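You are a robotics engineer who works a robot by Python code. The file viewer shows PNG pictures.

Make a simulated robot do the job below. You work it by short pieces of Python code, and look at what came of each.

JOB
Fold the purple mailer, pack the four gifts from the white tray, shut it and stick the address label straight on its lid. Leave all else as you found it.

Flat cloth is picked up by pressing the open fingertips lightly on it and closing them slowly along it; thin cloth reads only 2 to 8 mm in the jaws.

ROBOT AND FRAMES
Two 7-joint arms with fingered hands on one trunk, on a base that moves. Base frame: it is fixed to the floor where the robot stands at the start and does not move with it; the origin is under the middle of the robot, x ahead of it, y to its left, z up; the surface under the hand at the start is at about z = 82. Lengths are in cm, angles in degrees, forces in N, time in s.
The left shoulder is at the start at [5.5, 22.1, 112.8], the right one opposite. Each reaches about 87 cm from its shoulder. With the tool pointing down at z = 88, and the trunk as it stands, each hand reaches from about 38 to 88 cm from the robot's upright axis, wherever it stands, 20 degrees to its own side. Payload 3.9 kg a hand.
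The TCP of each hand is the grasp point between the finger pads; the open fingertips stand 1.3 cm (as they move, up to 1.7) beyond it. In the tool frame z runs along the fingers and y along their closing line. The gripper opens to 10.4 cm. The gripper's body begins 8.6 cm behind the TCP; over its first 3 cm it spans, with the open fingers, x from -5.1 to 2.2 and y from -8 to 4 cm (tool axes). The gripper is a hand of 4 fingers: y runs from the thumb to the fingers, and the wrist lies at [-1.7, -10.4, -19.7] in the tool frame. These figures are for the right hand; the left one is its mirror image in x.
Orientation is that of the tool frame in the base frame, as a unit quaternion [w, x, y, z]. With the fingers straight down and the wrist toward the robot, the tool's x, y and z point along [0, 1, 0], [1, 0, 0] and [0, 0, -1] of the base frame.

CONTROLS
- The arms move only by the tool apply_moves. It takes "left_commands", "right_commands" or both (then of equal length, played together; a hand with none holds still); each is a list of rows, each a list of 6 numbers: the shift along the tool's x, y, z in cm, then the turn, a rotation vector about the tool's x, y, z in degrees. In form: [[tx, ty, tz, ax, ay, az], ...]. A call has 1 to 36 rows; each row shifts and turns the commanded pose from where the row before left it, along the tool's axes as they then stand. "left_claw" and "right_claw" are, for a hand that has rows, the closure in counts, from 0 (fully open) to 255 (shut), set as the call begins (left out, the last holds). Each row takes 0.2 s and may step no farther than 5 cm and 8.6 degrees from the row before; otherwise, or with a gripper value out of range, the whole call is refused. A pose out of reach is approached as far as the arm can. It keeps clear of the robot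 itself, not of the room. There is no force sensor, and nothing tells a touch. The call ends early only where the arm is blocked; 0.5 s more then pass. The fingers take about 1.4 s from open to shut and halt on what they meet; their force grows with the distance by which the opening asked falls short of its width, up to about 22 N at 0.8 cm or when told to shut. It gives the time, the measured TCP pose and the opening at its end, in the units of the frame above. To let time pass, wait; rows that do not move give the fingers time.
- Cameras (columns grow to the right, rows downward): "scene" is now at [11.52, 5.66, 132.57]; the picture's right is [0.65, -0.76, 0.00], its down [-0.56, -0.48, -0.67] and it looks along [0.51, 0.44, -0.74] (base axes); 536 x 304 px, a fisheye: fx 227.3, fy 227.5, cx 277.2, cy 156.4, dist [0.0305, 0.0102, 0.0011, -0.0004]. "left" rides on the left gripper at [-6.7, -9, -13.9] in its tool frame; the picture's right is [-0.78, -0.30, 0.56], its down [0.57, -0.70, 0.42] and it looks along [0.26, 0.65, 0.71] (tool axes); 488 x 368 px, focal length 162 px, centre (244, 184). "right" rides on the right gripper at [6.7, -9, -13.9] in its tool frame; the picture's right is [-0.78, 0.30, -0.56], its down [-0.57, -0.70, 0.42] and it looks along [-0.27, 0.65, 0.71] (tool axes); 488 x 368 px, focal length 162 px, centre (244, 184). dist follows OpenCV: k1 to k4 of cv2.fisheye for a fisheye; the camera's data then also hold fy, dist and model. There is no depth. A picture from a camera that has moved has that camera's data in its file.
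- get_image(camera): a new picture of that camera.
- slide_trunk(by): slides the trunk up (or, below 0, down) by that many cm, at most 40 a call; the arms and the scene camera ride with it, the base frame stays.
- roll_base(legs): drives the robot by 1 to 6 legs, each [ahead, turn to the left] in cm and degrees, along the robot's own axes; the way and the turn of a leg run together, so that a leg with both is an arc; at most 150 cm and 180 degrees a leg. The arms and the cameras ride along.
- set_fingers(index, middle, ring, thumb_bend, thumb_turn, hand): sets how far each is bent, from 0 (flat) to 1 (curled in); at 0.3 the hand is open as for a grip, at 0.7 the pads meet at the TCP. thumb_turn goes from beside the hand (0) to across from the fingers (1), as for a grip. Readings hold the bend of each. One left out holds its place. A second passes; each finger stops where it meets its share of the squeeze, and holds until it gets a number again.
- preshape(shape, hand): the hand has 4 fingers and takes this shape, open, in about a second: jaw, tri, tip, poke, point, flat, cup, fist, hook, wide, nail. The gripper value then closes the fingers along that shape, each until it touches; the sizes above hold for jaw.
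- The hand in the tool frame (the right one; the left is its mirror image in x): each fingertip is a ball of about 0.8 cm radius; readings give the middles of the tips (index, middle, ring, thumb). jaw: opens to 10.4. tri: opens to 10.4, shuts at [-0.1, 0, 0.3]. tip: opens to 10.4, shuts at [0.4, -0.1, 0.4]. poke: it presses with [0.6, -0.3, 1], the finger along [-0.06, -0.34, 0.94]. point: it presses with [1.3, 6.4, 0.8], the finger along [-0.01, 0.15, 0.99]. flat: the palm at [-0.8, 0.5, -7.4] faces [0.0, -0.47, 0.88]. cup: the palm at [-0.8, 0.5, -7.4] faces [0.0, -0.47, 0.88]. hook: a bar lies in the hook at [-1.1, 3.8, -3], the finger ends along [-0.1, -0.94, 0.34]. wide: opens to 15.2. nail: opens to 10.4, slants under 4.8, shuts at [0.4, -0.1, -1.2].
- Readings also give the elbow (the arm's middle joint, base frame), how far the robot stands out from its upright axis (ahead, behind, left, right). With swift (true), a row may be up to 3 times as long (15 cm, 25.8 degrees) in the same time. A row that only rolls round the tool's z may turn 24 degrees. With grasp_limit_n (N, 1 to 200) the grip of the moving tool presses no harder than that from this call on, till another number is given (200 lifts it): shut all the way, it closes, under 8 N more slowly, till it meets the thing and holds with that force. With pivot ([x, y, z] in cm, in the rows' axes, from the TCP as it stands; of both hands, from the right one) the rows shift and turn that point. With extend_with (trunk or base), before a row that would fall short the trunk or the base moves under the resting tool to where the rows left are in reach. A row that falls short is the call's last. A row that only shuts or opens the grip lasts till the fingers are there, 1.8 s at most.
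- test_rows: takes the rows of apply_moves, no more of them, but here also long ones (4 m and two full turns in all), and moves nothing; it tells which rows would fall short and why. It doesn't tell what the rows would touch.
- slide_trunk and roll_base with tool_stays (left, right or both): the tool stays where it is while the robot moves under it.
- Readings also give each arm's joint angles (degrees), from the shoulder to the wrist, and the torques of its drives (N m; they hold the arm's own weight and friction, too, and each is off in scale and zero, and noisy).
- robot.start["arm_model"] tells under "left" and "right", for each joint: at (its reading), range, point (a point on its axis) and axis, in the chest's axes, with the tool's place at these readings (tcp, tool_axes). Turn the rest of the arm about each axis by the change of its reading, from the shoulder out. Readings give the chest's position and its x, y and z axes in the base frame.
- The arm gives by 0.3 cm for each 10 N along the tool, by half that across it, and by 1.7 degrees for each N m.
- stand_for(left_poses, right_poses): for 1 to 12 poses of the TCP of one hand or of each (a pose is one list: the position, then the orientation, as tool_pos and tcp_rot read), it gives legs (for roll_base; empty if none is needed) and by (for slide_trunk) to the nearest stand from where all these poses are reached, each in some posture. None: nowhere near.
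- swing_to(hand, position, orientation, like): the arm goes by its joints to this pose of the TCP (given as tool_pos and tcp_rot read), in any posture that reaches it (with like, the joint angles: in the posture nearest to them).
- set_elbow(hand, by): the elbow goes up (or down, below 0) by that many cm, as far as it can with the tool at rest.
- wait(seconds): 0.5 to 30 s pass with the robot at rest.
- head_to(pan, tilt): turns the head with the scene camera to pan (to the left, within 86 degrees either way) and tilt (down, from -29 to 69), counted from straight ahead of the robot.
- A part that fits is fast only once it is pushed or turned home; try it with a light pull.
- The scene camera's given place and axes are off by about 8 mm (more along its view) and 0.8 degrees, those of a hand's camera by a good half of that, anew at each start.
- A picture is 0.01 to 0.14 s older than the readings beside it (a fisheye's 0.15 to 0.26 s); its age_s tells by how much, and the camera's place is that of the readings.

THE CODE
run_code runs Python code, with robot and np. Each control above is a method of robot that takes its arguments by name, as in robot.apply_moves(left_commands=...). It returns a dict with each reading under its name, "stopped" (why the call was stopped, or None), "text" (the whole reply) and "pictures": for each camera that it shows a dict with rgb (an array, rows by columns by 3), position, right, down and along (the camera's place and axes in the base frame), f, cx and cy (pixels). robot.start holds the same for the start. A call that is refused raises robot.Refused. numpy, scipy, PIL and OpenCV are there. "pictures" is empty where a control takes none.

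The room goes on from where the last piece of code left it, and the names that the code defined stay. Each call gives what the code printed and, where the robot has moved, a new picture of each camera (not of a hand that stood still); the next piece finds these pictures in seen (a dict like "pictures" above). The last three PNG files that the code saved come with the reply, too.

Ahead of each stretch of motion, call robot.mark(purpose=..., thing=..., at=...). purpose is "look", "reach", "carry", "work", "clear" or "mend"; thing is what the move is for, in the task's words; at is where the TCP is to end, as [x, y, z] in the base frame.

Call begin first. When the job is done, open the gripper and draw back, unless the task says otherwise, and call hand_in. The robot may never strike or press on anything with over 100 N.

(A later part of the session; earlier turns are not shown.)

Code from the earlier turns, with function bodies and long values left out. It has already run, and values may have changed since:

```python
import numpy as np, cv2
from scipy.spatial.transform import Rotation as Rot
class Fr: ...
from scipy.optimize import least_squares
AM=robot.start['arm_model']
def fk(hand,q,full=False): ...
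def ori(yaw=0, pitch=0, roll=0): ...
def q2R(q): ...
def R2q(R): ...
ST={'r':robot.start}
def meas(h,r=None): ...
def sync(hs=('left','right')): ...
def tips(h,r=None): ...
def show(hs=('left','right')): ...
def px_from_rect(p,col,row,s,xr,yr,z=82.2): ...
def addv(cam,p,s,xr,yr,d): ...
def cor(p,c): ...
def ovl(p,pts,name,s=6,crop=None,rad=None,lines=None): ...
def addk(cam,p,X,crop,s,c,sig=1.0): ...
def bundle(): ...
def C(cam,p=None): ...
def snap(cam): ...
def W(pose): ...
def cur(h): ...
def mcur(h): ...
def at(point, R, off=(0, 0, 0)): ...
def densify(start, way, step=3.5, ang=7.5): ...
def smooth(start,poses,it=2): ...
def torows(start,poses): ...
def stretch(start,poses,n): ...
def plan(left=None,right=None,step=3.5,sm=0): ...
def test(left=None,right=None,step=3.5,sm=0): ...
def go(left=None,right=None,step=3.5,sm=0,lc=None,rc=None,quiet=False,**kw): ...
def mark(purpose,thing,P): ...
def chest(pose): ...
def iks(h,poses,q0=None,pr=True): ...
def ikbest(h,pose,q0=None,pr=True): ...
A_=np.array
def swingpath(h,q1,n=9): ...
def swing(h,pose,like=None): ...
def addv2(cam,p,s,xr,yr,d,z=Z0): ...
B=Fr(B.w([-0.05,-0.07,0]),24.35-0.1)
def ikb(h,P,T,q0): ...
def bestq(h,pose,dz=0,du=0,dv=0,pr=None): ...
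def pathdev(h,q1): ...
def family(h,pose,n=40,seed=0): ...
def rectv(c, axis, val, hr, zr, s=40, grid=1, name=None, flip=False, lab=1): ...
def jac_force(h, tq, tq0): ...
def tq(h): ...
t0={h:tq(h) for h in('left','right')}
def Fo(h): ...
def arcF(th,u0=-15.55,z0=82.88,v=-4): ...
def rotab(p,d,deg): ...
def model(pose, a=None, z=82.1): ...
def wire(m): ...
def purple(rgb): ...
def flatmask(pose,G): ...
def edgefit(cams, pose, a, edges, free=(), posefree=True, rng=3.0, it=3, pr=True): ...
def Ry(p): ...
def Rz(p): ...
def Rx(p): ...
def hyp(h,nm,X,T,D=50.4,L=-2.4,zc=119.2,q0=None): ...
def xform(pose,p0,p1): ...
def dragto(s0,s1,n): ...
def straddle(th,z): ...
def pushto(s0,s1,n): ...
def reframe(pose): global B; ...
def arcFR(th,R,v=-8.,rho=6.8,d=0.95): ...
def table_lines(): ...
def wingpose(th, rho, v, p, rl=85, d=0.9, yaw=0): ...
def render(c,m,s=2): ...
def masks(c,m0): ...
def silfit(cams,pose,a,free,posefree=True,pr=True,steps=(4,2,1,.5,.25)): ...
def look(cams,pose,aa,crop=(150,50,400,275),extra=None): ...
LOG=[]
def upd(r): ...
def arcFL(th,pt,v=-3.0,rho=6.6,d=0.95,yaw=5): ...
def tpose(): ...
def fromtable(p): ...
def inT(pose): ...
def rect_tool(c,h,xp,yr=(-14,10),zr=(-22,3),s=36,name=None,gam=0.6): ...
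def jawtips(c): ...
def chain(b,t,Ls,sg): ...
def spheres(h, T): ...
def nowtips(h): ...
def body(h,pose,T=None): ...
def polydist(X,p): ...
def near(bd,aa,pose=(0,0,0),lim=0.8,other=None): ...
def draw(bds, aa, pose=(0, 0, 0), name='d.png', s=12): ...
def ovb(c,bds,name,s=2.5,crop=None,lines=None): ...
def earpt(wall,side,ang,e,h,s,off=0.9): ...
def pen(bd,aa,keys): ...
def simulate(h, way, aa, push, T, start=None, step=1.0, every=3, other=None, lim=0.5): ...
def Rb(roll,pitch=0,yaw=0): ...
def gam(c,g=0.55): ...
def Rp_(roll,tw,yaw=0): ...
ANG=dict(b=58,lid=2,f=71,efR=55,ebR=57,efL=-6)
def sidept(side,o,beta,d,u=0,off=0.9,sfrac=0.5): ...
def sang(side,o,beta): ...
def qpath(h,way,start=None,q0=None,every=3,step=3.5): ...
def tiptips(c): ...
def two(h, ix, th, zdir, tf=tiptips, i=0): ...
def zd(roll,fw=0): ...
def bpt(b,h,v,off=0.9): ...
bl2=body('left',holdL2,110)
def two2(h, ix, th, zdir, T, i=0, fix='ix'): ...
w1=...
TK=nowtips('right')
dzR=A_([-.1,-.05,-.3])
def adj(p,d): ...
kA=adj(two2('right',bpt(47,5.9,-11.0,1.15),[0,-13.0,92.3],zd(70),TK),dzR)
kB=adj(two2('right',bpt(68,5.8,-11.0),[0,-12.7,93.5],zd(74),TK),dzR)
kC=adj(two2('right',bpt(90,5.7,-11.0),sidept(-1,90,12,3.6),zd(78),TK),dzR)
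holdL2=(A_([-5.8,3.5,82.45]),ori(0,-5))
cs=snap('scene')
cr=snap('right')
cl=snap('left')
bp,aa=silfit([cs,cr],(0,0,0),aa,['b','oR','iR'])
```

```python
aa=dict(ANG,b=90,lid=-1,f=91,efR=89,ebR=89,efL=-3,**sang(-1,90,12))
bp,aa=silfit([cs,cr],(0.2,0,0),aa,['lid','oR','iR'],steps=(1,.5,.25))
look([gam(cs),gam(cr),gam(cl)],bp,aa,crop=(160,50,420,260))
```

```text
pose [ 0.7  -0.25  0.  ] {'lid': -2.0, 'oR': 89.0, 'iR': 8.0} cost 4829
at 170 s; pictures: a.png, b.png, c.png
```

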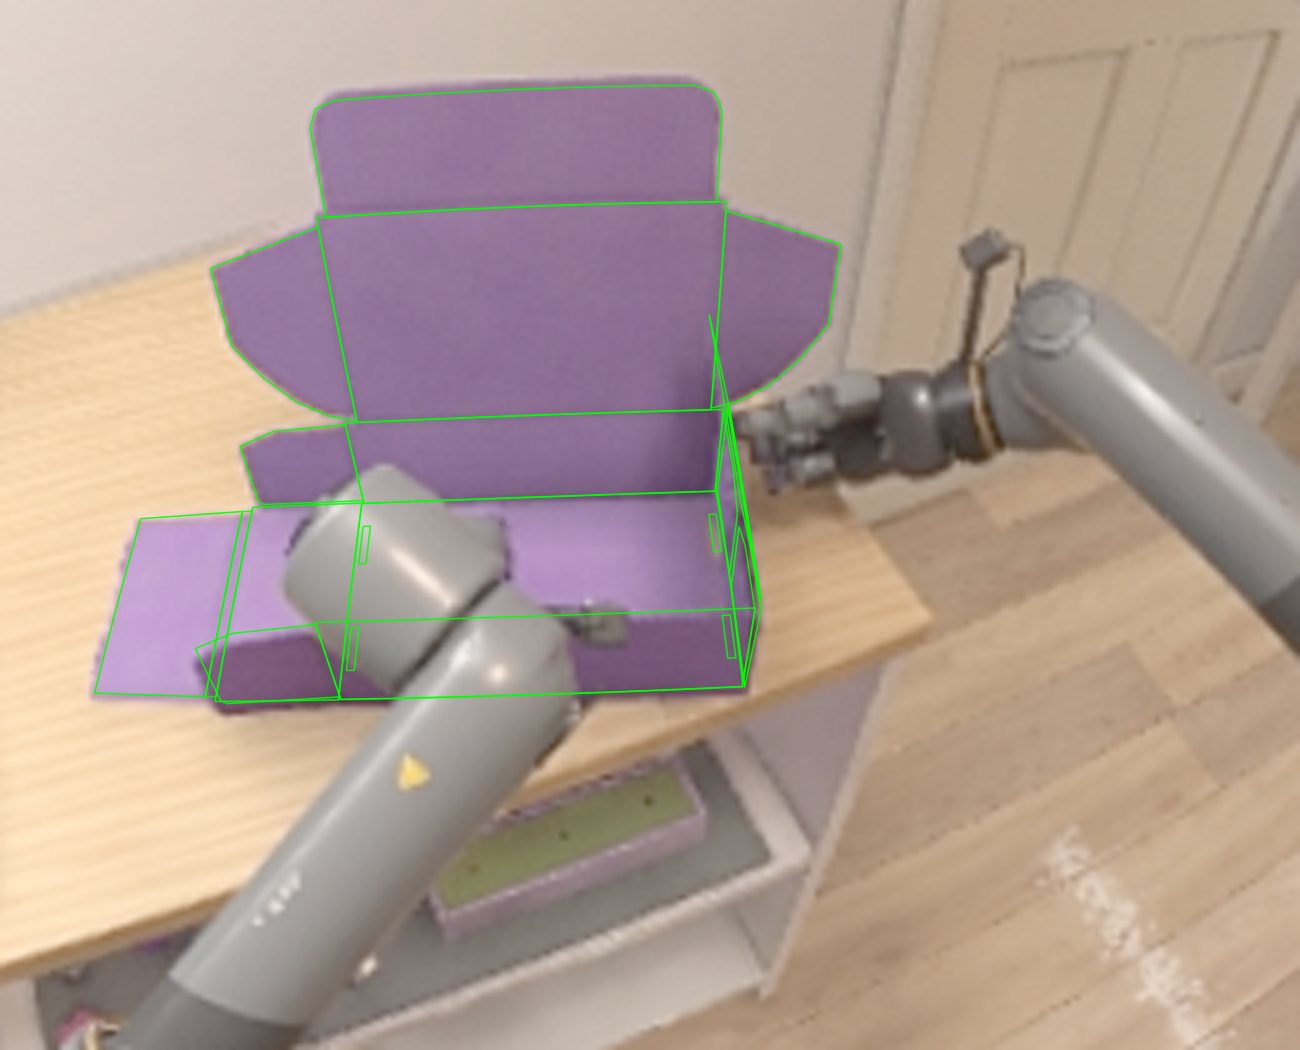

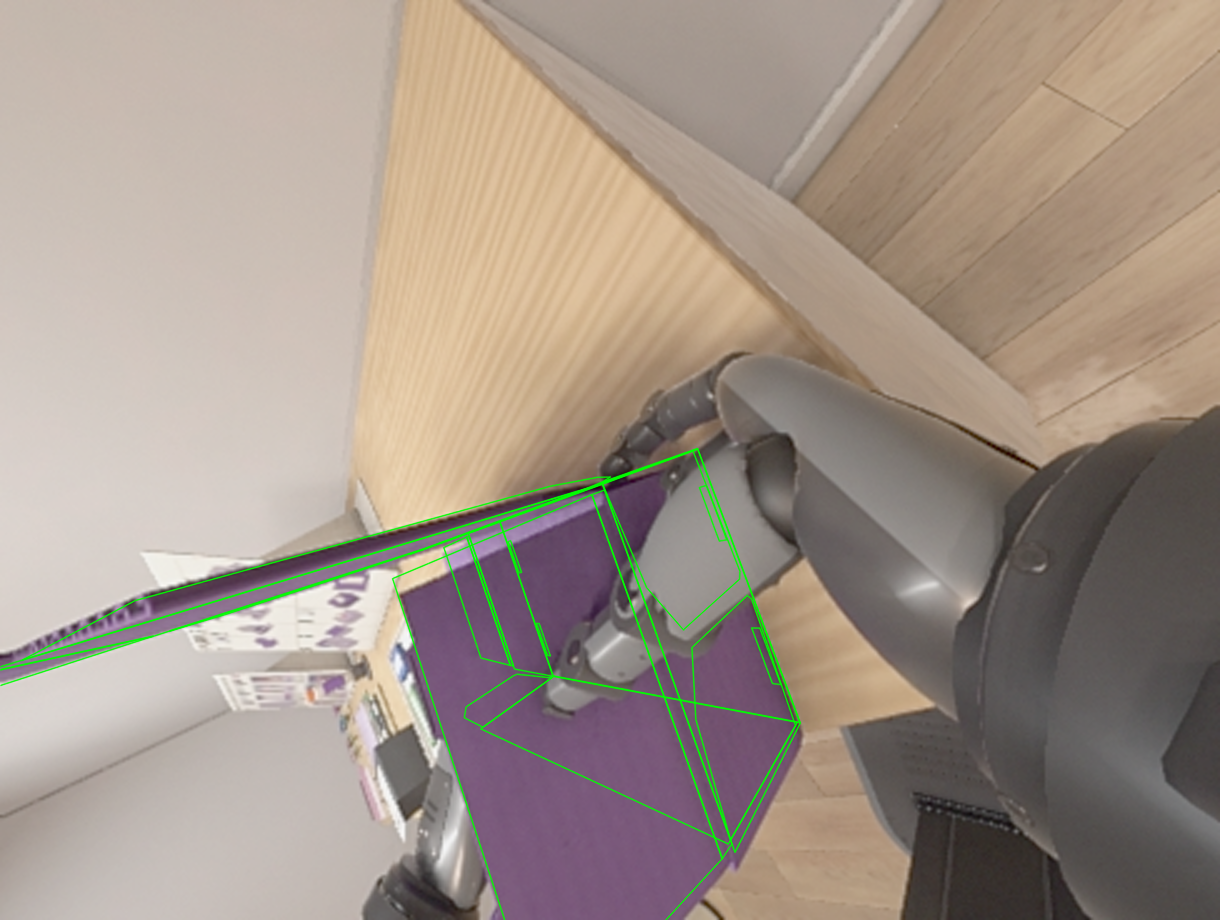

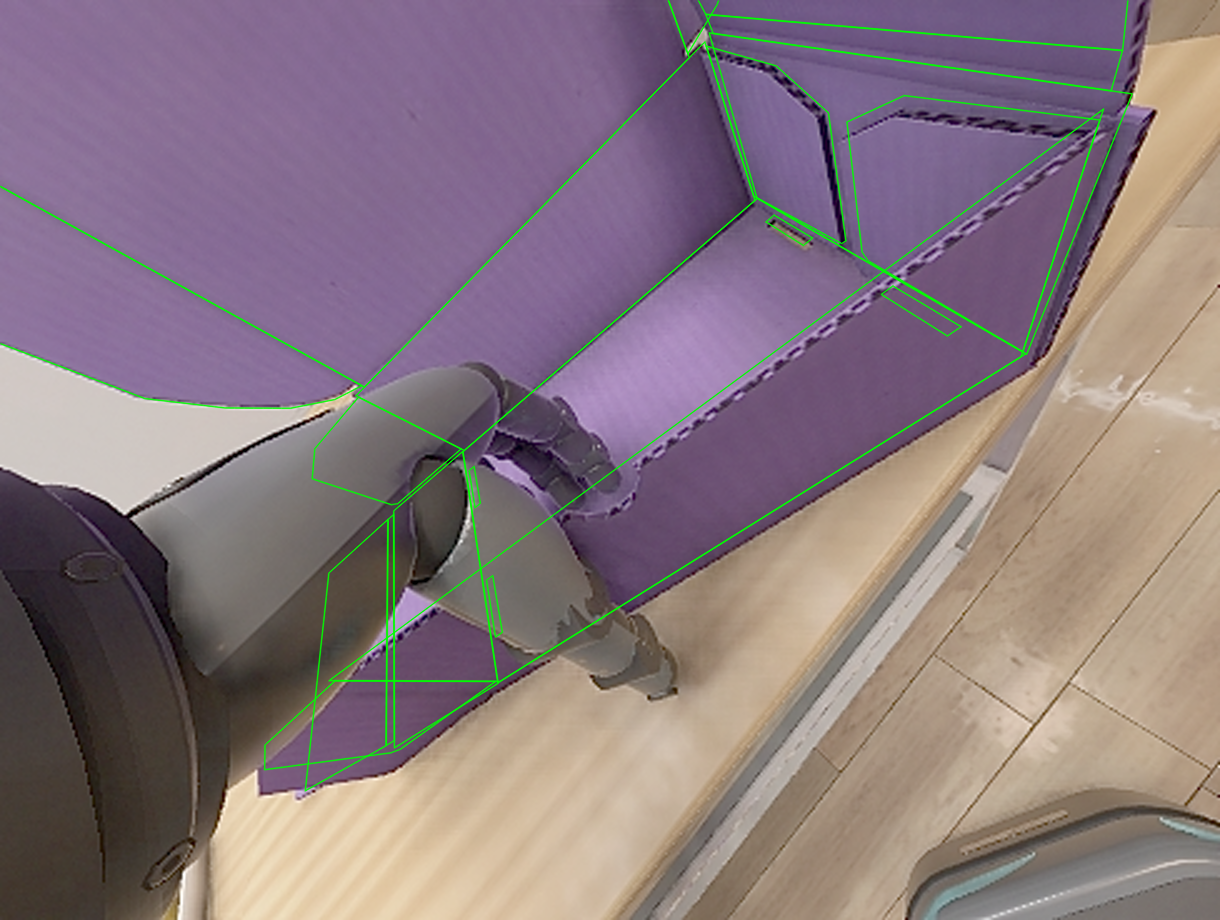

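```python
reframe((0.35,-0.2,0)); ANG=dict(b=90,lid=-1,f=90,efR=90,ebR=90,efL=-4)
TK=nowtips('right'); print(TK.round(2), B.l(tips('right')).round(2))
dzR=A_([-.08,-.06,-.2])
k3=[]
for be,d,ix,ro in ((35,3.9,[8.72,-10.85,87.6],78),(58,4.0,[8.8,-10.95,87.7],77),(80,4.0,[8.9,-11.05,87.7],75),(102,3.9,[9.0,-11.1,87.7],72)):
    p=two2('right',ix,sidept(-1,90,be,d),zd(ro),TK); k3.append(adj(p,dzR))
    print(be,(p[0]+p[1]@TK[3]).round(1),near(body('right',p,TK),dict(ANG,**sang(-1,90,be)),other=body('left',mcur('left')),lim=.6))
test(right=k3,step=1.2)
mark('work','right inner wall of the purple mailer',k3[-1][0])
t0['right']=tq('right')
go(right=k3,step=1.0); print(Fo('right'))
cs=snap('scene'); cr=snap('right'); cl=snap('left')
aa=dict(ANG,**sang(-1,90,100))
look([gam(cs),gam(cr),gam(cl)],(0,0,0),aa,crop=(160,50,420,260)); show(('left',))
```

```text
[[ 1.05  3.51  0.39]
 [-1.11 -1.03 -5.03]
 [-2.88 -1.33 -5.63]
 [-0.09 -6.04  0.08]] [[  8.69 -10.8   87.44]
 [  5.26 -16.86  89.91]
 [  3.81 -17.76  89.1 ]
 [  2.12 -12.1   94.35]]
35 [  1.8 -10.5  94.3] {'b': (-0.1, 'ix3'), 'ebR': (0.3, 'ix3'), 'oR': (0.3, 'ix3'), 'iR': (0.0, 'th3')}
58 [ 1.3 -9.  93.4] {'b': (-0.0, 'ix3'), 'ebR': (0.2, 'ix3'), 'oR': (0.3, 'ix3'), 'iR': (-0.0, 'th3')}
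80 [ 0.9 -8.  92.1] {'b': (0.1, 'ix3'), 'ebR': (0.2, 'ix3'), 'oR': (0.2, 'mid2'), 'sR': (0.5, 'mid2'), 'iR': (0.0, 'th3')}
102 [ 0.4 -7.7 90.5] {'b': (0.2, 'ix3'), 'ebR': (0.3, 'ix3'), 'oR': (0.2, 'mid2'), 'sR': (0.4, 'th2'), 'iR': (-0.0, 'th3')}
8 rows: every row is in reach
right fingertips at the last pose, as now bent (base frame): [[65.7, -3.4, 87.6], [59.8, -7.2, 89.8], [58.5, -8.0, 88.6], [57.0, -0.4, 90.5]]
right tcp(B) [  5.59 -10.19  88.57] err [0.21 0.11 0.47] 0.8 w 8.52 q [ 20  47 -43 106  25 -34 122] bend [0.5, 0.97, 0.97, 0.23, 0.97]
   tips(B) [[8.96, -10.98, 88.0], [2.94, -14.48, 90.04], [1.65, -15.3, 88.93], [0.06, -7.55, 91.3]]
t 171.6 chest [-0.81, 1.0, 119.14]
[7.7 2.1 2.6]
left tcp(B) [-5.97  3.48 83.84] err [ 0.18 -0.22  1.39] 2.1 w 7.06 q [ 12  12 -38 111  -5 -86  42] bend [0.5, 0.48, 0.53, 0.37, 0.99]
   tips(B) [[-2.63, 2.41, 83.27], [-2.33, 4.58, 83.32], [-3.05, 6.6, 83.52], [-10.5, 3.56, 83.64]]
t 171.6 chest [-0.81, 1.0, 119.14]
at 172 s; pictures: scene, right, left, a.png, b.png, c.png
```

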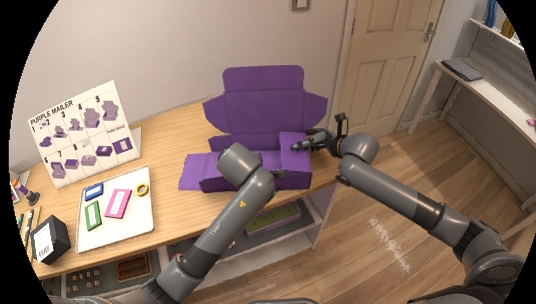

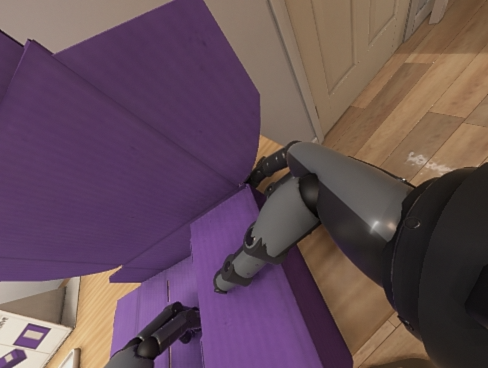

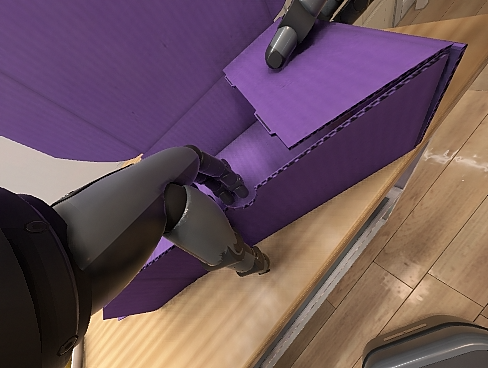

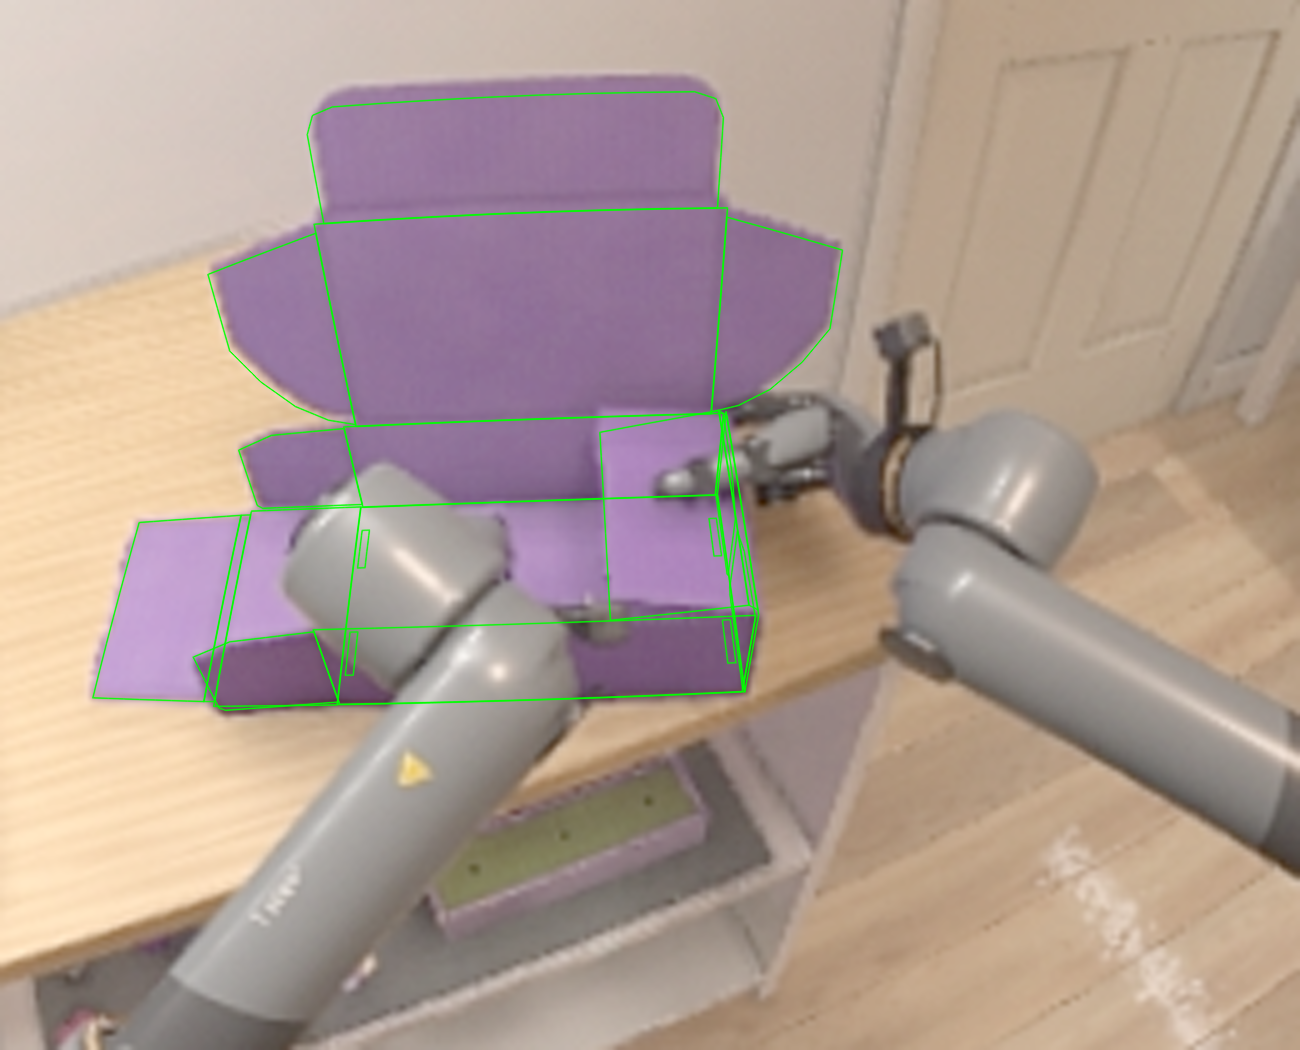

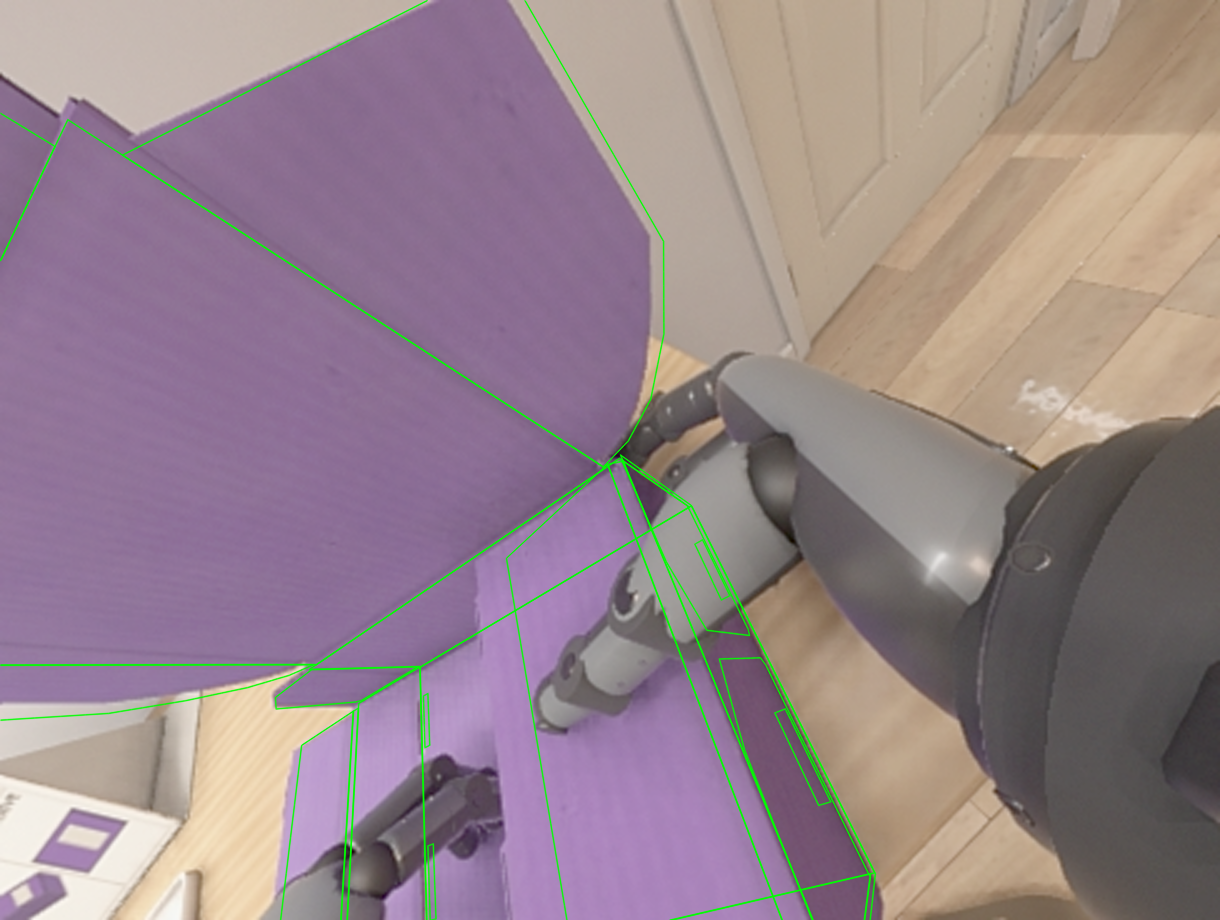

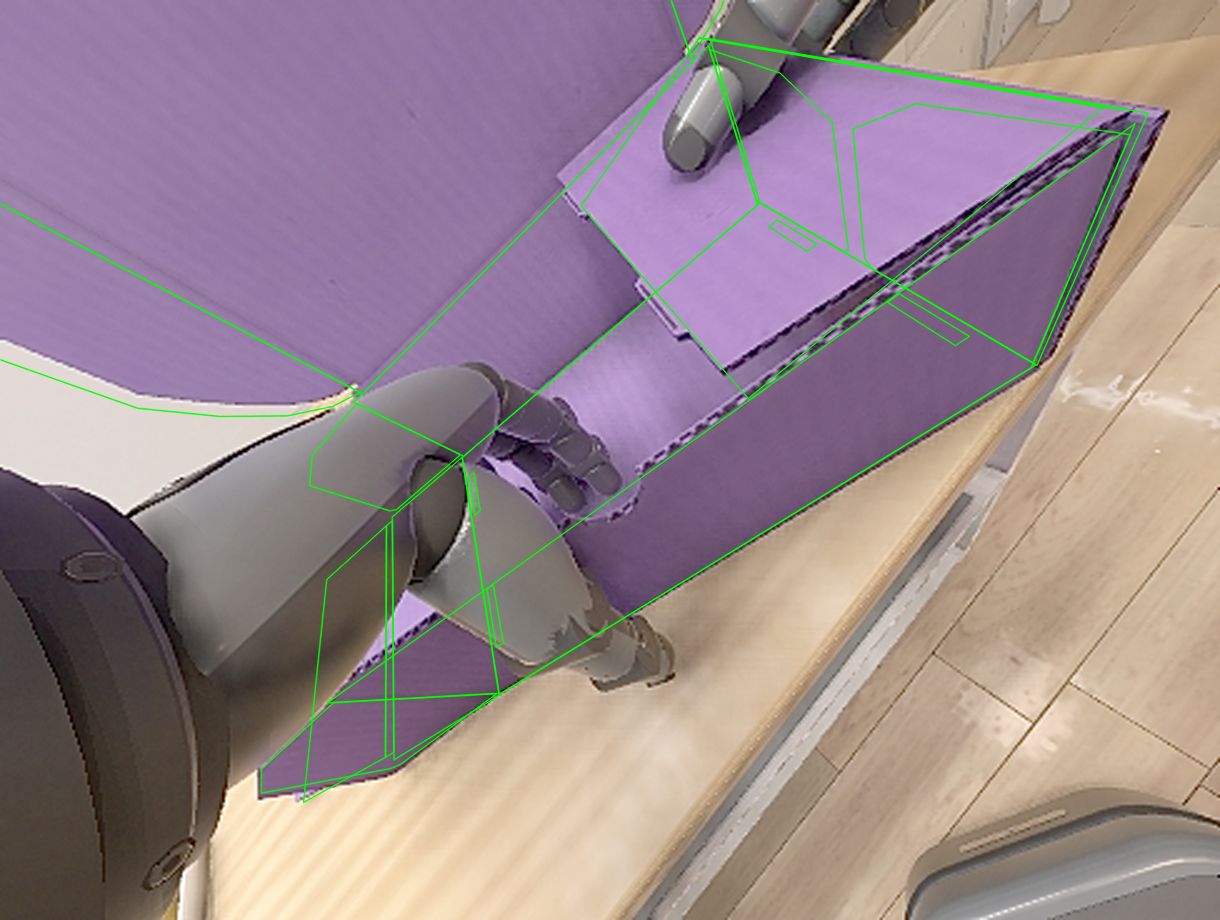

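```python
TK=nowtips('right'); print(TK.round(2)); blL=body('left',mcur('left'))
zt=90.75
V=[two2('right',[0,-13.5,87.8],[-0.6,-7.6,zt],zd(60),TK,fix='th'),
   two2('right',[0,-14.2,90.0],[-2.0,-7.6,zt],zd(50,5),TK,fix='th'),
   two2('right',[0,-10.5,94.6],[-2.6,-7.6,zt],zd(42,12),TK,fix='th'),
   two2('right',[0,-5.0,96.0],[-2.4,-7.6,zt],zd(40,12),TK,fix='th')]
T185=jawtips(185)
V5=[at(A_([-1.0,-7.6,zt]),Rp_(36,-62),T185[3]),at(A_([-0.6,-7.8,zt]),ori(90,24),T185[3]),at(A_([-0.6,-9.4,zt+.25]),ori(90,-4),T185[3]),at(A_([-0.6,-11.4,91.4]),ori(90,-8),T185[3])]
aa=dict(ANG,b=86,**sang(-1,90,98))
simulate('right',V,aa,{},TK,other=blL,every=3,lim=.8,start=mcur('right'))
print()
simulate('right',V5,aa,{},lambda s:TK+(T185-TK)*min(1,s*4),other=blL,every=3,lim=.8,start=V[-1])
for p in V5: print((p[0]+T185@p[1].T).round(1).tolist())
test(right=V+V5)
qpath('right',V+V5);
```

```text
[[ 1.04  3.33  0.37]
 [-1.11 -1.03 -5.03]
 [-2.88 -1.33 -5.63]
 [ 0.09 -6.71 -0.12]]
0 [  5.4 -10.4  88.6] {} {'b': (-0.5, 'ix3'), 'ebR': (-0.4, 'ix3'), 'oR': (0.0, 'ix3'), 'sR': (0.7, 'mid2'), 'iR': (0.5, 'th3')}
3 [  4.8 -11.1  88.5] {} {'b': (-0.6, 'ix3'), 'ebR': (-0.8, 'ix3'), 'oR': (-0.8, 'ix3'), 'iR': (0.4, 'th3')}
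6 [  4.2 -11.7  88.4] {} {'b': (0.6, 'ix3'), 'ebR': (0.2, 'ix3'), 'oR': (0.0, 'ix3'), 'iR': (0.1, 'th3')}
9 [  3.4 -12.1  89. ] {} {'ebR': (0.8, 'ix3'), 'oR': (0.6, 'ix3'), 'iR': (0.0, 'th3')}
12 [  2.6 -12.4  89.9] {} {'iR': (0.0, 'th3')}
15 [  2.7 -11.9  90.7] {} {'oR': (0.7, 'ix3'), 'sR': (0.7, 'ix3'), 'iR': (0.0, 'th3')}
18 [  2.9 -11.3  91.4] {} {'iR': (0.0, 'th3')}
21 [  3.  -10.7  92.2] {} {'iR': (0.0, 'th3')}
24 [  3.2 -10.2  92.9] {} {'iR': (0.0, 'th3')}
27 [ 3.2 -9.3 93.2] {} {'iR': (-0.1, 'th3')}
30 [ 3.3 -8.4 93.5] {} {'iR': (-0.1, 'th3')}
33 [ 3.3 -7.4 93.8] {} {'iR': (-0.1, 'th3')}
36 [ 3.4 -6.5 94. ] {} {'iR': (0.0, 'th3')}

0 [ 3.1 -6.5 93.9] {} {'iR': (-0.2, 'th3')}
3 [ 2.4 -6.4 93.5] {} {'iR': (-0.1, 'th3')}
6 [ 1.7 -6.3 93.1] {} {'iR': (0.1, 'th3')}
9 [ 1.  -6.2 92.7] {} {'iR': (0.4, 'th3')}
12 [ 0.3 -6.1 92.3] {} {'iR': (0.1, 'th3')}
15 [-0.  -6.  92.1] {} {'iR': (-0.0, 'th3')}
18 [-0.2 -6.  92. ] {} {'iR': (-0.1, 'th3')}
21 [-0.4 -5.9 92. ] {} {'iR': (-0.1, 'th3')}
24 [-0.6 -5.8 91.9] {} {'iR': (-0.0, 'th3')}
27 [-0.6 -6.2 91.7] {} {'iR': (-0.0, 'th3')}
30 [-0.6 -6.6 91.4] {} {'iR': (-0.0, 'th3')}
33 [-0.6 -7.  91.2] {} {'iR': (-0.0, 'th3')}
36 [-0.6 -8.4 91.2] {} {'sR': (0.4, 'th3'), 'iR': (0.0, 'mid3')}
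37 [-0.6 -9.1 91.3] {} {'oR': (0.8, 'th3'), 'sR': (0.1, 'th3'), 'iR': (-0.0, 'mid3')}
[[0.4, -4.0, 93.2], [2.1, -4.7, 92.7], [3.9, -5.7, 92.4], [-1.0, -7.6, 90.8]]
[[-1.4, -3.6, 92.5], [0.5, -3.6, 92.4], [2.5, -3.8, 92.8], [-0.6, -7.8, 90.8]]
[[-1.4, -4.9, 90.6], [0.5, -4.9, 90.5], [2.5, -4.9, 90.9], [-0.6, -9.4, 91.0]]
[[-1.4, -7.0, 90.6], [0.5, -6.9, 90.6], [2.5, -6.9, 91.0], [-0.6, -11.4, 91.4]]
31 rows: every row is in reach
right fingertips at the last pose, as now bent (base frame): [[55.0, 1.3, 90.6], [57.3, -2.1, 96.7], [59.1, -2.2, 97.2], [56.5, -8.4, 92.5]]
   0 [ 20  46 -43 109  19 -43 125] 0.0
   3 [ 23  45 -47 115   8 -68 131] 0.0
   6 [ 22  48 -52 116 -10 -61 130] 0.0
   9 [ 19  51 -51 112 -27 -42 129] 0.0
   12 [ 24  55 -53 108 -28 -23 124] 0.0
   15 [ 30  57 -55 101 -29  -2 117] 0.0
   18 [ 35  57 -56  93 -30  20 110] 0.0
   21 [ 42  56 -60  85 -33  37 102] 0.0
   24 [ 49  54 -64  79 -38  49  95] 0.0
   27 [ 62  54 -73  78 -50  52 105] 0.0
   30 [ 74  54 -82  77 -62  58 119] 0.0
at 172 s; pictures: scene
```

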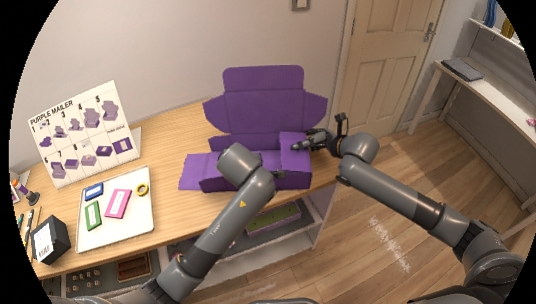

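```python
V=[two2('right',[9.0,-13.5,87.9],[0,-7.6,zt+.1],zd(62),TK),
   two2('right',[0,-14.1,89.2],[-1.2,-7.6,zt],zd(52,5),TK,fix='th'),
   two2('right',[0,-12.8,92.2],[-2.0,-7.6,zt],zd(42,2),TK,fix='th'),
   two2('right',[0,-7.0,92.6],[-2.9,-7.6,zt],zd(32,0),TK,fix='th'),
   at(A_([-2.0,-7.6,zt]),ori(42,13,8),TK[3])]
V5=[at(A_([-1.0,-7.6,zt]),ori(66,18,2),T185[3]),at(A_([-0.6,-7.8,zt]),ori(88,16),T185[3]),at(A_([-0.6,-9.4,zt+.25]),ori(90,-3),T185[3]),at(A_([-0.6,-11.4,91.4]),ori(90,-8),T185[3])]
simulate('right',V,dict(aa,b=89),{},TK,other=blL,every=3,lim=.8,start=mcur('right'))
print()
simulate('right',V5,aa,{},lambda s:TK+(T185-TK)*min(1,s*4),other=blL,every=3,lim=.8,start=V[-1])
test(right=V+V5)
qpath('right',V+V5);
```

```text
0 [  5.6 -10.4  88.6] {} {'b': (0.1, 'ix3'), 'ebR': (0.2, 'ix3'), 'oR': (0.2, 'ix3'), 'sR': (0.7, 'mid2'), 'iR': (0.5, 'th3')}
3 [  5.8 -11.2  88.5] {} {'b': (0.1, 'ix3'), 'ebR': (0.1, 'ix3'), 'oR': (0.2, 'ix3'), 'iR': (0.4, 'th3')}
6 [  5.9 -11.9  88.5] {} {'oR': (0.7, 'ix3'), 'iR': (0.1, 'th3')}
9 [  4.  -12.2  89.2] {} {'iR': (0.0, 'th3')}
12 [  3.3 -12.2  90. ] {} {'oR': (0.6, 'ix3'), 'sR': (0.6, 'ix3'), 'iR': (0.0, 'th3')}
15 [  3.3 -11.8  90.8] {} {'wR': (0.7, 'ix3'), 'oR': (0.8, 'ix3'), 'sR': (0.8, 'ix3'), 'iR': (0.0, 'th3')}
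18 [  3.4 -11.3  91.4] {} {'wR': (0.6, 'ix2'), 'iR': (-0.0, 'th3')}
21 [  3.5 -10.4  91.5] {} {'lid': (0.3, 'ix3'), 'wR': (0.2, 'ix2'), 'iR': (-0.0, 'th3')}
24 [ 3.6 -9.5 91.6] {} {'lid': (-0.2, 'ix2'), 'wR': (-0.0, 'ix2'), 'iR': (-0.0, 'th3')}
27 [ 3.7 -8.5 91.7] {} {'lid': (-0.4, 'ix2'), 'wR': (0.3, 'ix1'), 'iR': (-0.0, 'th3')}
30 [ 3.7 -7.6 91.8] {} {'lid': (-0.4, 'ix2'), 'iR': (-0.1, 'th3')}
33 [ 3.6 -6.7 91.9] {} {'lid': (-0.1, 'ix2'), 'iR': (-0.2, 'th3')}
36 [ 3.4 -5.8 91.9] {} {'lid': (0.3, 'ix2'), 'wR': (0.8, 'palm'), 'iR': (-0.3, 'th3')}
39 [ 3.3 -4.9 92. ] {} {'lid': (0.5, 'palm'), 'iR': (-0.2, 'th3')}
42 [ 3.2 -4.  92.1] {} {'lid': (0.4, 'palm'), 'iR': (-0.1, 'th3')}
44 [ 3.1 -3.4 92.1] {} {'lid': (0.3, 'palm'), 'iR': (0.0, 'th3')}

0 [ 2.7 -3.7 92.1] {} {'iR': (-0.2, 'th3')}
3 [ 1.7 -4.4 91.9] {} {'iR': (-0.2, 'th3')}
6 [ 0.6 -5.2 91.8] {} {'iR': (0.1, 'th3')}
9 [-0.2 -5.7 91.7] {} {'iR': (0.0, 'th3')}
12 [-0.3 -5.7 91.7] {} {'iR': (-0.0, 'th3')}
15 [-0.5 -5.7 91.6] {} {'iR': (-0.0, 'th3')}
18 [-0.5 -6.1 91.5] {} {'iR': (-0.0, 'th3')}
21 [-0.6 -6.7 91.3] {} {'iR': (-0.0, 'th3')}
24 [-0.6 -7.8 91.2] {} {'iR': (0.0, 'th3')}
26 [-0.6 -9.1 91.3] {} {'oR': (0.8, 'th3'), 'sR': (0.1, 'th3'), 'iR': (-0.0, 'mid3')}
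30 rows: every row is in reach
right fingertips at the last pose, as now bent (base frame): [[55.0, 1.3, 90.6], [57.3, -2.0, 96.7], [59.1, -2.2, 97.2], [56.5, -8.4, 92.5]]
   0 [ 20  46 -43 108  20 -43 125] 0.0
   3 [ 24  44 -46 112  11 -65 130] 0.0
   6 [ 25  46 -51 116  -3 -67 127] 0.0
   9 [ 28  52 -54 116  -1 -54 116] 0.0
   12 [ 38  58 -60 113  15 -38  99] 0.0
   15 [ 51  61 -72 111  27 -31  78] 0.0
   18 [ 68  60 -85 109  44 -25  54] 0.01
   21 [  86   64 -108  111   57   -2   36] 0.02
   24 [ 104   53 -136   99   41   29   48] 0.01
   27 [ 112   44 -145   92   27   35   62] 0.0
   29 [ 115   42 -146   88    9   36   79] 0.0
at 172 s; pictures: scene
```

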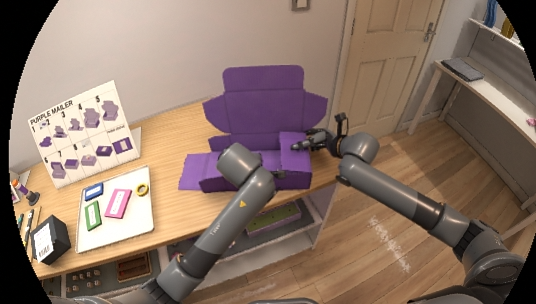

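```python
def qpath(h,way,start=None,q0=None,every=3,step=3.5,we=0.3):
    q=A_(ST['r'][h+'_joint angles']) if q0 is None else A_(q0,float); rg=A_(AM[h]['range']); L=densify(start or cur(h),way,step); mid=rg.mean(1); half=(rg[:,1]-rg[:,0])/2
    for i,p in enumerate(L):
        P,T=chest(p); qq=q.copy(); e0=fk(h,q,1)[2][3]
        def f(x):
            p_,t_,J=fk(h,x,1); return np.r_[3*(p_-P),np.degrees(Rot.from_matrix(t_@T.T).as_rotvec()),0.004*(x-qq),we*(J[3]-e0)*.3,0.3*((x-mid)/half)**7]
        r=least_squares(f,np.clip(q,rg[:,0]+1.1,rg[:,1]-1.1),bounds=(rg[:,0]+1,rg[:,1]-1),max_nfev=60); q=r.x
        if i%every==0 or i==len(L)-1: print('  ',i,q.round().astype(int),round(np.linalg.norm(r.fun[:6])/3,2))
    return q
V=[two2('right',[9.0,-13.5,87.9],[0,-7.6,zt+.1],zd(62),TK),
   two2('right',[0,-14.1,89.2],[-2.0,-7.6,zt],zd(52,5),TK,fix='th'),
   two2('right',[0,-12.8,92.2],[-3.6,-7.6,zt],zd(42,2),TK,fix='th'),
   two2('right',[0,-7.0,92.6],[-4.6,-7.6,zt],zd(30,0),TK,fix='th'),
   at(A_([-3.6,-7.6,zt]),ori(42,10,6),TK[3])]
V5=[at(A_([-2.2,-7.6,zt]),ori(66,14,2),T185[3]),at(A_([-1.2,-7.8,zt]),ori(88,13),T185[3]),at(A_([-0.8,-9.4,zt+.25]),ori(90,-3),T185[3]),at(A_([-0.8,-11.4,91.4]),ori(90,-8),T185[3])]
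simulate('right',V,dict(aa,b=89),{},TK,other=blL,every=4,lim=.8,start=mcur('right'))
test(right=V+V5)
qpath('right',V+V5,every=2);
print([ (L_['clock'],np.round(L_['right_elbow'],0).tolist(),np.round(L_['right_joint angles']).astype(int).tolist()) for L_ in LOG[-16:]])
```

```text
0 [  5.6 -10.4  88.6] {} {'b': (0.1, 'ix3'), 'ebR': (0.2, 'ix3'), 'oR': (0.2, 'ix3'), 'sR': (0.7, 'mid2'), 'iR': (0.5, 'th3')}
4 [  5.8 -11.4  88.5] {} {'b': (0.3, 'ix3'), 'ebR': (0.3, 'ix3'), 'oR': (0.3, 'ix3'), 'iR': (0.3, 'th3')}
8 [  4.2 -12.1  88.9] {} {'oR': (0.7, 'ix3'), 'iR': (0.1, 'th3')}
12 [  2.3 -12.2  90. ] {} {'oR': (0.6, 'ix3'), 'sR': (0.6, 'ix3'), 'iR': (0.0, 'th3')}
16 [  1.8 -11.7  91.1] {} {'iR': (0.0, 'th3')}
20 [  1.8 -10.7  91.5] {} {'iR': (-0.0, 'th3')}
24 [ 1.9 -9.5 91.6] {} {'iR': (-0.1, 'th3')}
28 [ 2.  -8.2 91.8] {} {'iR': (-0.0, 'th3')}
32 [ 1.9 -7.1 91.8] {} {'iR': (-0.2, 'th3')}
36 [ 1.8 -5.9 91.8] {} {'iR': (-0.3, 'th3')}
40 [ 1.6 -4.8 91.8] {} {'iR': (-0.2, 'th3')}
44 [ 1.5 -3.6 91.8] {} {'iR': (-0.1, 'th3')}
45 [ 1.5 -3.3 91.8] {} {'iR': (0.0, 'th3')}
31 rows: every row is in reach
right fingertips at the last pose, as now bent (base frame): [[54.8, 1.3, 90.7], [57.1, -2.1, 96.7], [58.9, -2.2, 97.2], [56.3, -8.5, 92.5]]
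   0 [ 21  46 -44 108  20 -42 126] 0.0
   2 [ 25  44 -44 109  16 -61 129] 0.0
   4 [ 23  45 -48 117   5 -70 132] 0.0
   6 [ 22  46 -51 118  -5 -68 127] 0.0
   8 [ 21  47 -50 119  -7 -62 117] 0.0
   10 [ 21  47 -46 118   3 -54  99] 0.0
   12 [ 23  46 -43 117  17 -49  79] 0.0
   14 [ 25  44 -42 116  25 -50  61] 0.0
   16 [ 28  42 -42 114  33 -52  44] 0.0
   18 [ 32  40 -41 112  40 -56  29] 0.0
   20 [ 32  39 -39 111  49 -57  12] 0.0
   22 [ 30  40 -34 112  61 -57  -7] 0.0
   24 [ 31  39 -31 108  75 -63 -26] 0.0
   26 [ 36  36 -29  99  86 -72 -43] 0.0
   28 [ 40  34 -32  98  78 -80 -40] 0.0
   30 [ 42  33 -32  98  72 -89 -38] 0.0
[(135.3, [27.0, -39.0, 106.0], [36, 52, -50, 109, 72, -54, -19]), (137.4, [26.0, -41.0, 108.0], [35, 58, -44, 121, 67, -59, -1]), (139.5, [19.0, -46.0, 111.0], [17, 71, -16, 106, 109, -61, 0]), (142.0, [12.0, -48.0, 110.0], [-5, 74, -20, 124, 92, -22, 31]), (144.7, [18.0, -42.0, 102.0], [14, 55, -36, 110, 77, -17, 48]), (148.2, [18.0, -40.0, 100.0], [11, 47, -26, 102, 107, -23, 17]), (151.2, [19.0, -43.0, 105.0], [16, 59, -32, 104, 109, -24, 46]), (152.2, [20.0, -42.0, 104.0], [18, 57, -38, 107, 105, -16, 51]), (153.4, [17.0, -42.0, 102.0], [9, 54, -21, 102, 115, -29, 28]), (155.7, [-0.0, -28.0, 92.0], [-22, 13, 9, 96, 127, -40, -38]), (158.1, [7.0, -36.0, 95.0], [-10, 32, 4, 113, 112, -46, -46]), (160.3, [7.0, -36.0, 95.0], [-10, 32, 4, 113, 112, -46, -45]), (166.4, [30.0, -35.0, 105.0], [40, 43, -34, 71, 102, -60, 62]), (167.8, [33.0, -29.0, 105.0], [48, 33, -32, 50, 108, -71, 53]), (169.6, [27.0, -37.0, 104.0], [34, 46, -34, 82, 107, -55, 71]), (171.6, [21.0, -38.0, 100.0], [20, 47, -43, 106, 25, -34, 122])]
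at 172 s; pictures: scene
```

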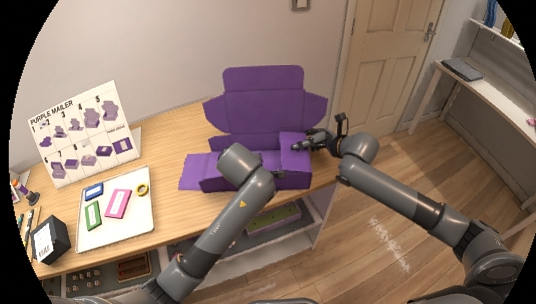

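```python
dzR=A_([-.1,-.1,-.4])
mark('reach','right side wall of the purple mailer',V5[-1][0])
go(right=[adj(p,dzR) for p in V],step=1.6)
cs=snap('scene'); cr=snap('right'); cl=snap('left')
aa=dict(ANG,b=82,**sang(-1,90,96))
bp,aa=silfit([cs],(0,0,0),aa,['b','lid'],posefree=False)
look([gam(cs),gam(cr),gam(cl)],(0,0,0),aa,crop=(160,50,420,260)); show(('left',))
```

```text
right tcp(B) [ 1.33 -3.36 91.75] err [-0.03  0.06  0.37] 0.1 w 8.62 q [ 69  60 -85 112  45 -30  53] bend [0.5, 0.97, 0.97, 0.21, 0.98]
   tips(B) [[3.14, -0.37, 92.07], [1.0, -5.81, 96.38], [1.92, -7.43, 96.73], [-3.55, -7.99, 90.83]]
t 176.4 chest [-0.85, 1.02, 119.15]
pose [0. 0. 0.] {'b': 83.5, 'lid': -0.6} cost 2987
left tcp(B) [-6.02  3.48 83.83] err [ 0.13 -0.22  1.38] 2.1 w 6.98 q [ 12  12 -38 111  -5 -86  42] bend [0.5, 0.49, 0.53, 0.37, 0.99]
   tips(B) [[-2.68, 2.41, 83.27], [-2.46, 4.57, 83.34], [-3.1, 6.61, 83.51], [-10.55, 3.55, 83.62]]
t 176.4 chest [-0.85, 1.02, 119.15]
at 176 s; pictures: scene, right, a.png, b.png, c.png
```

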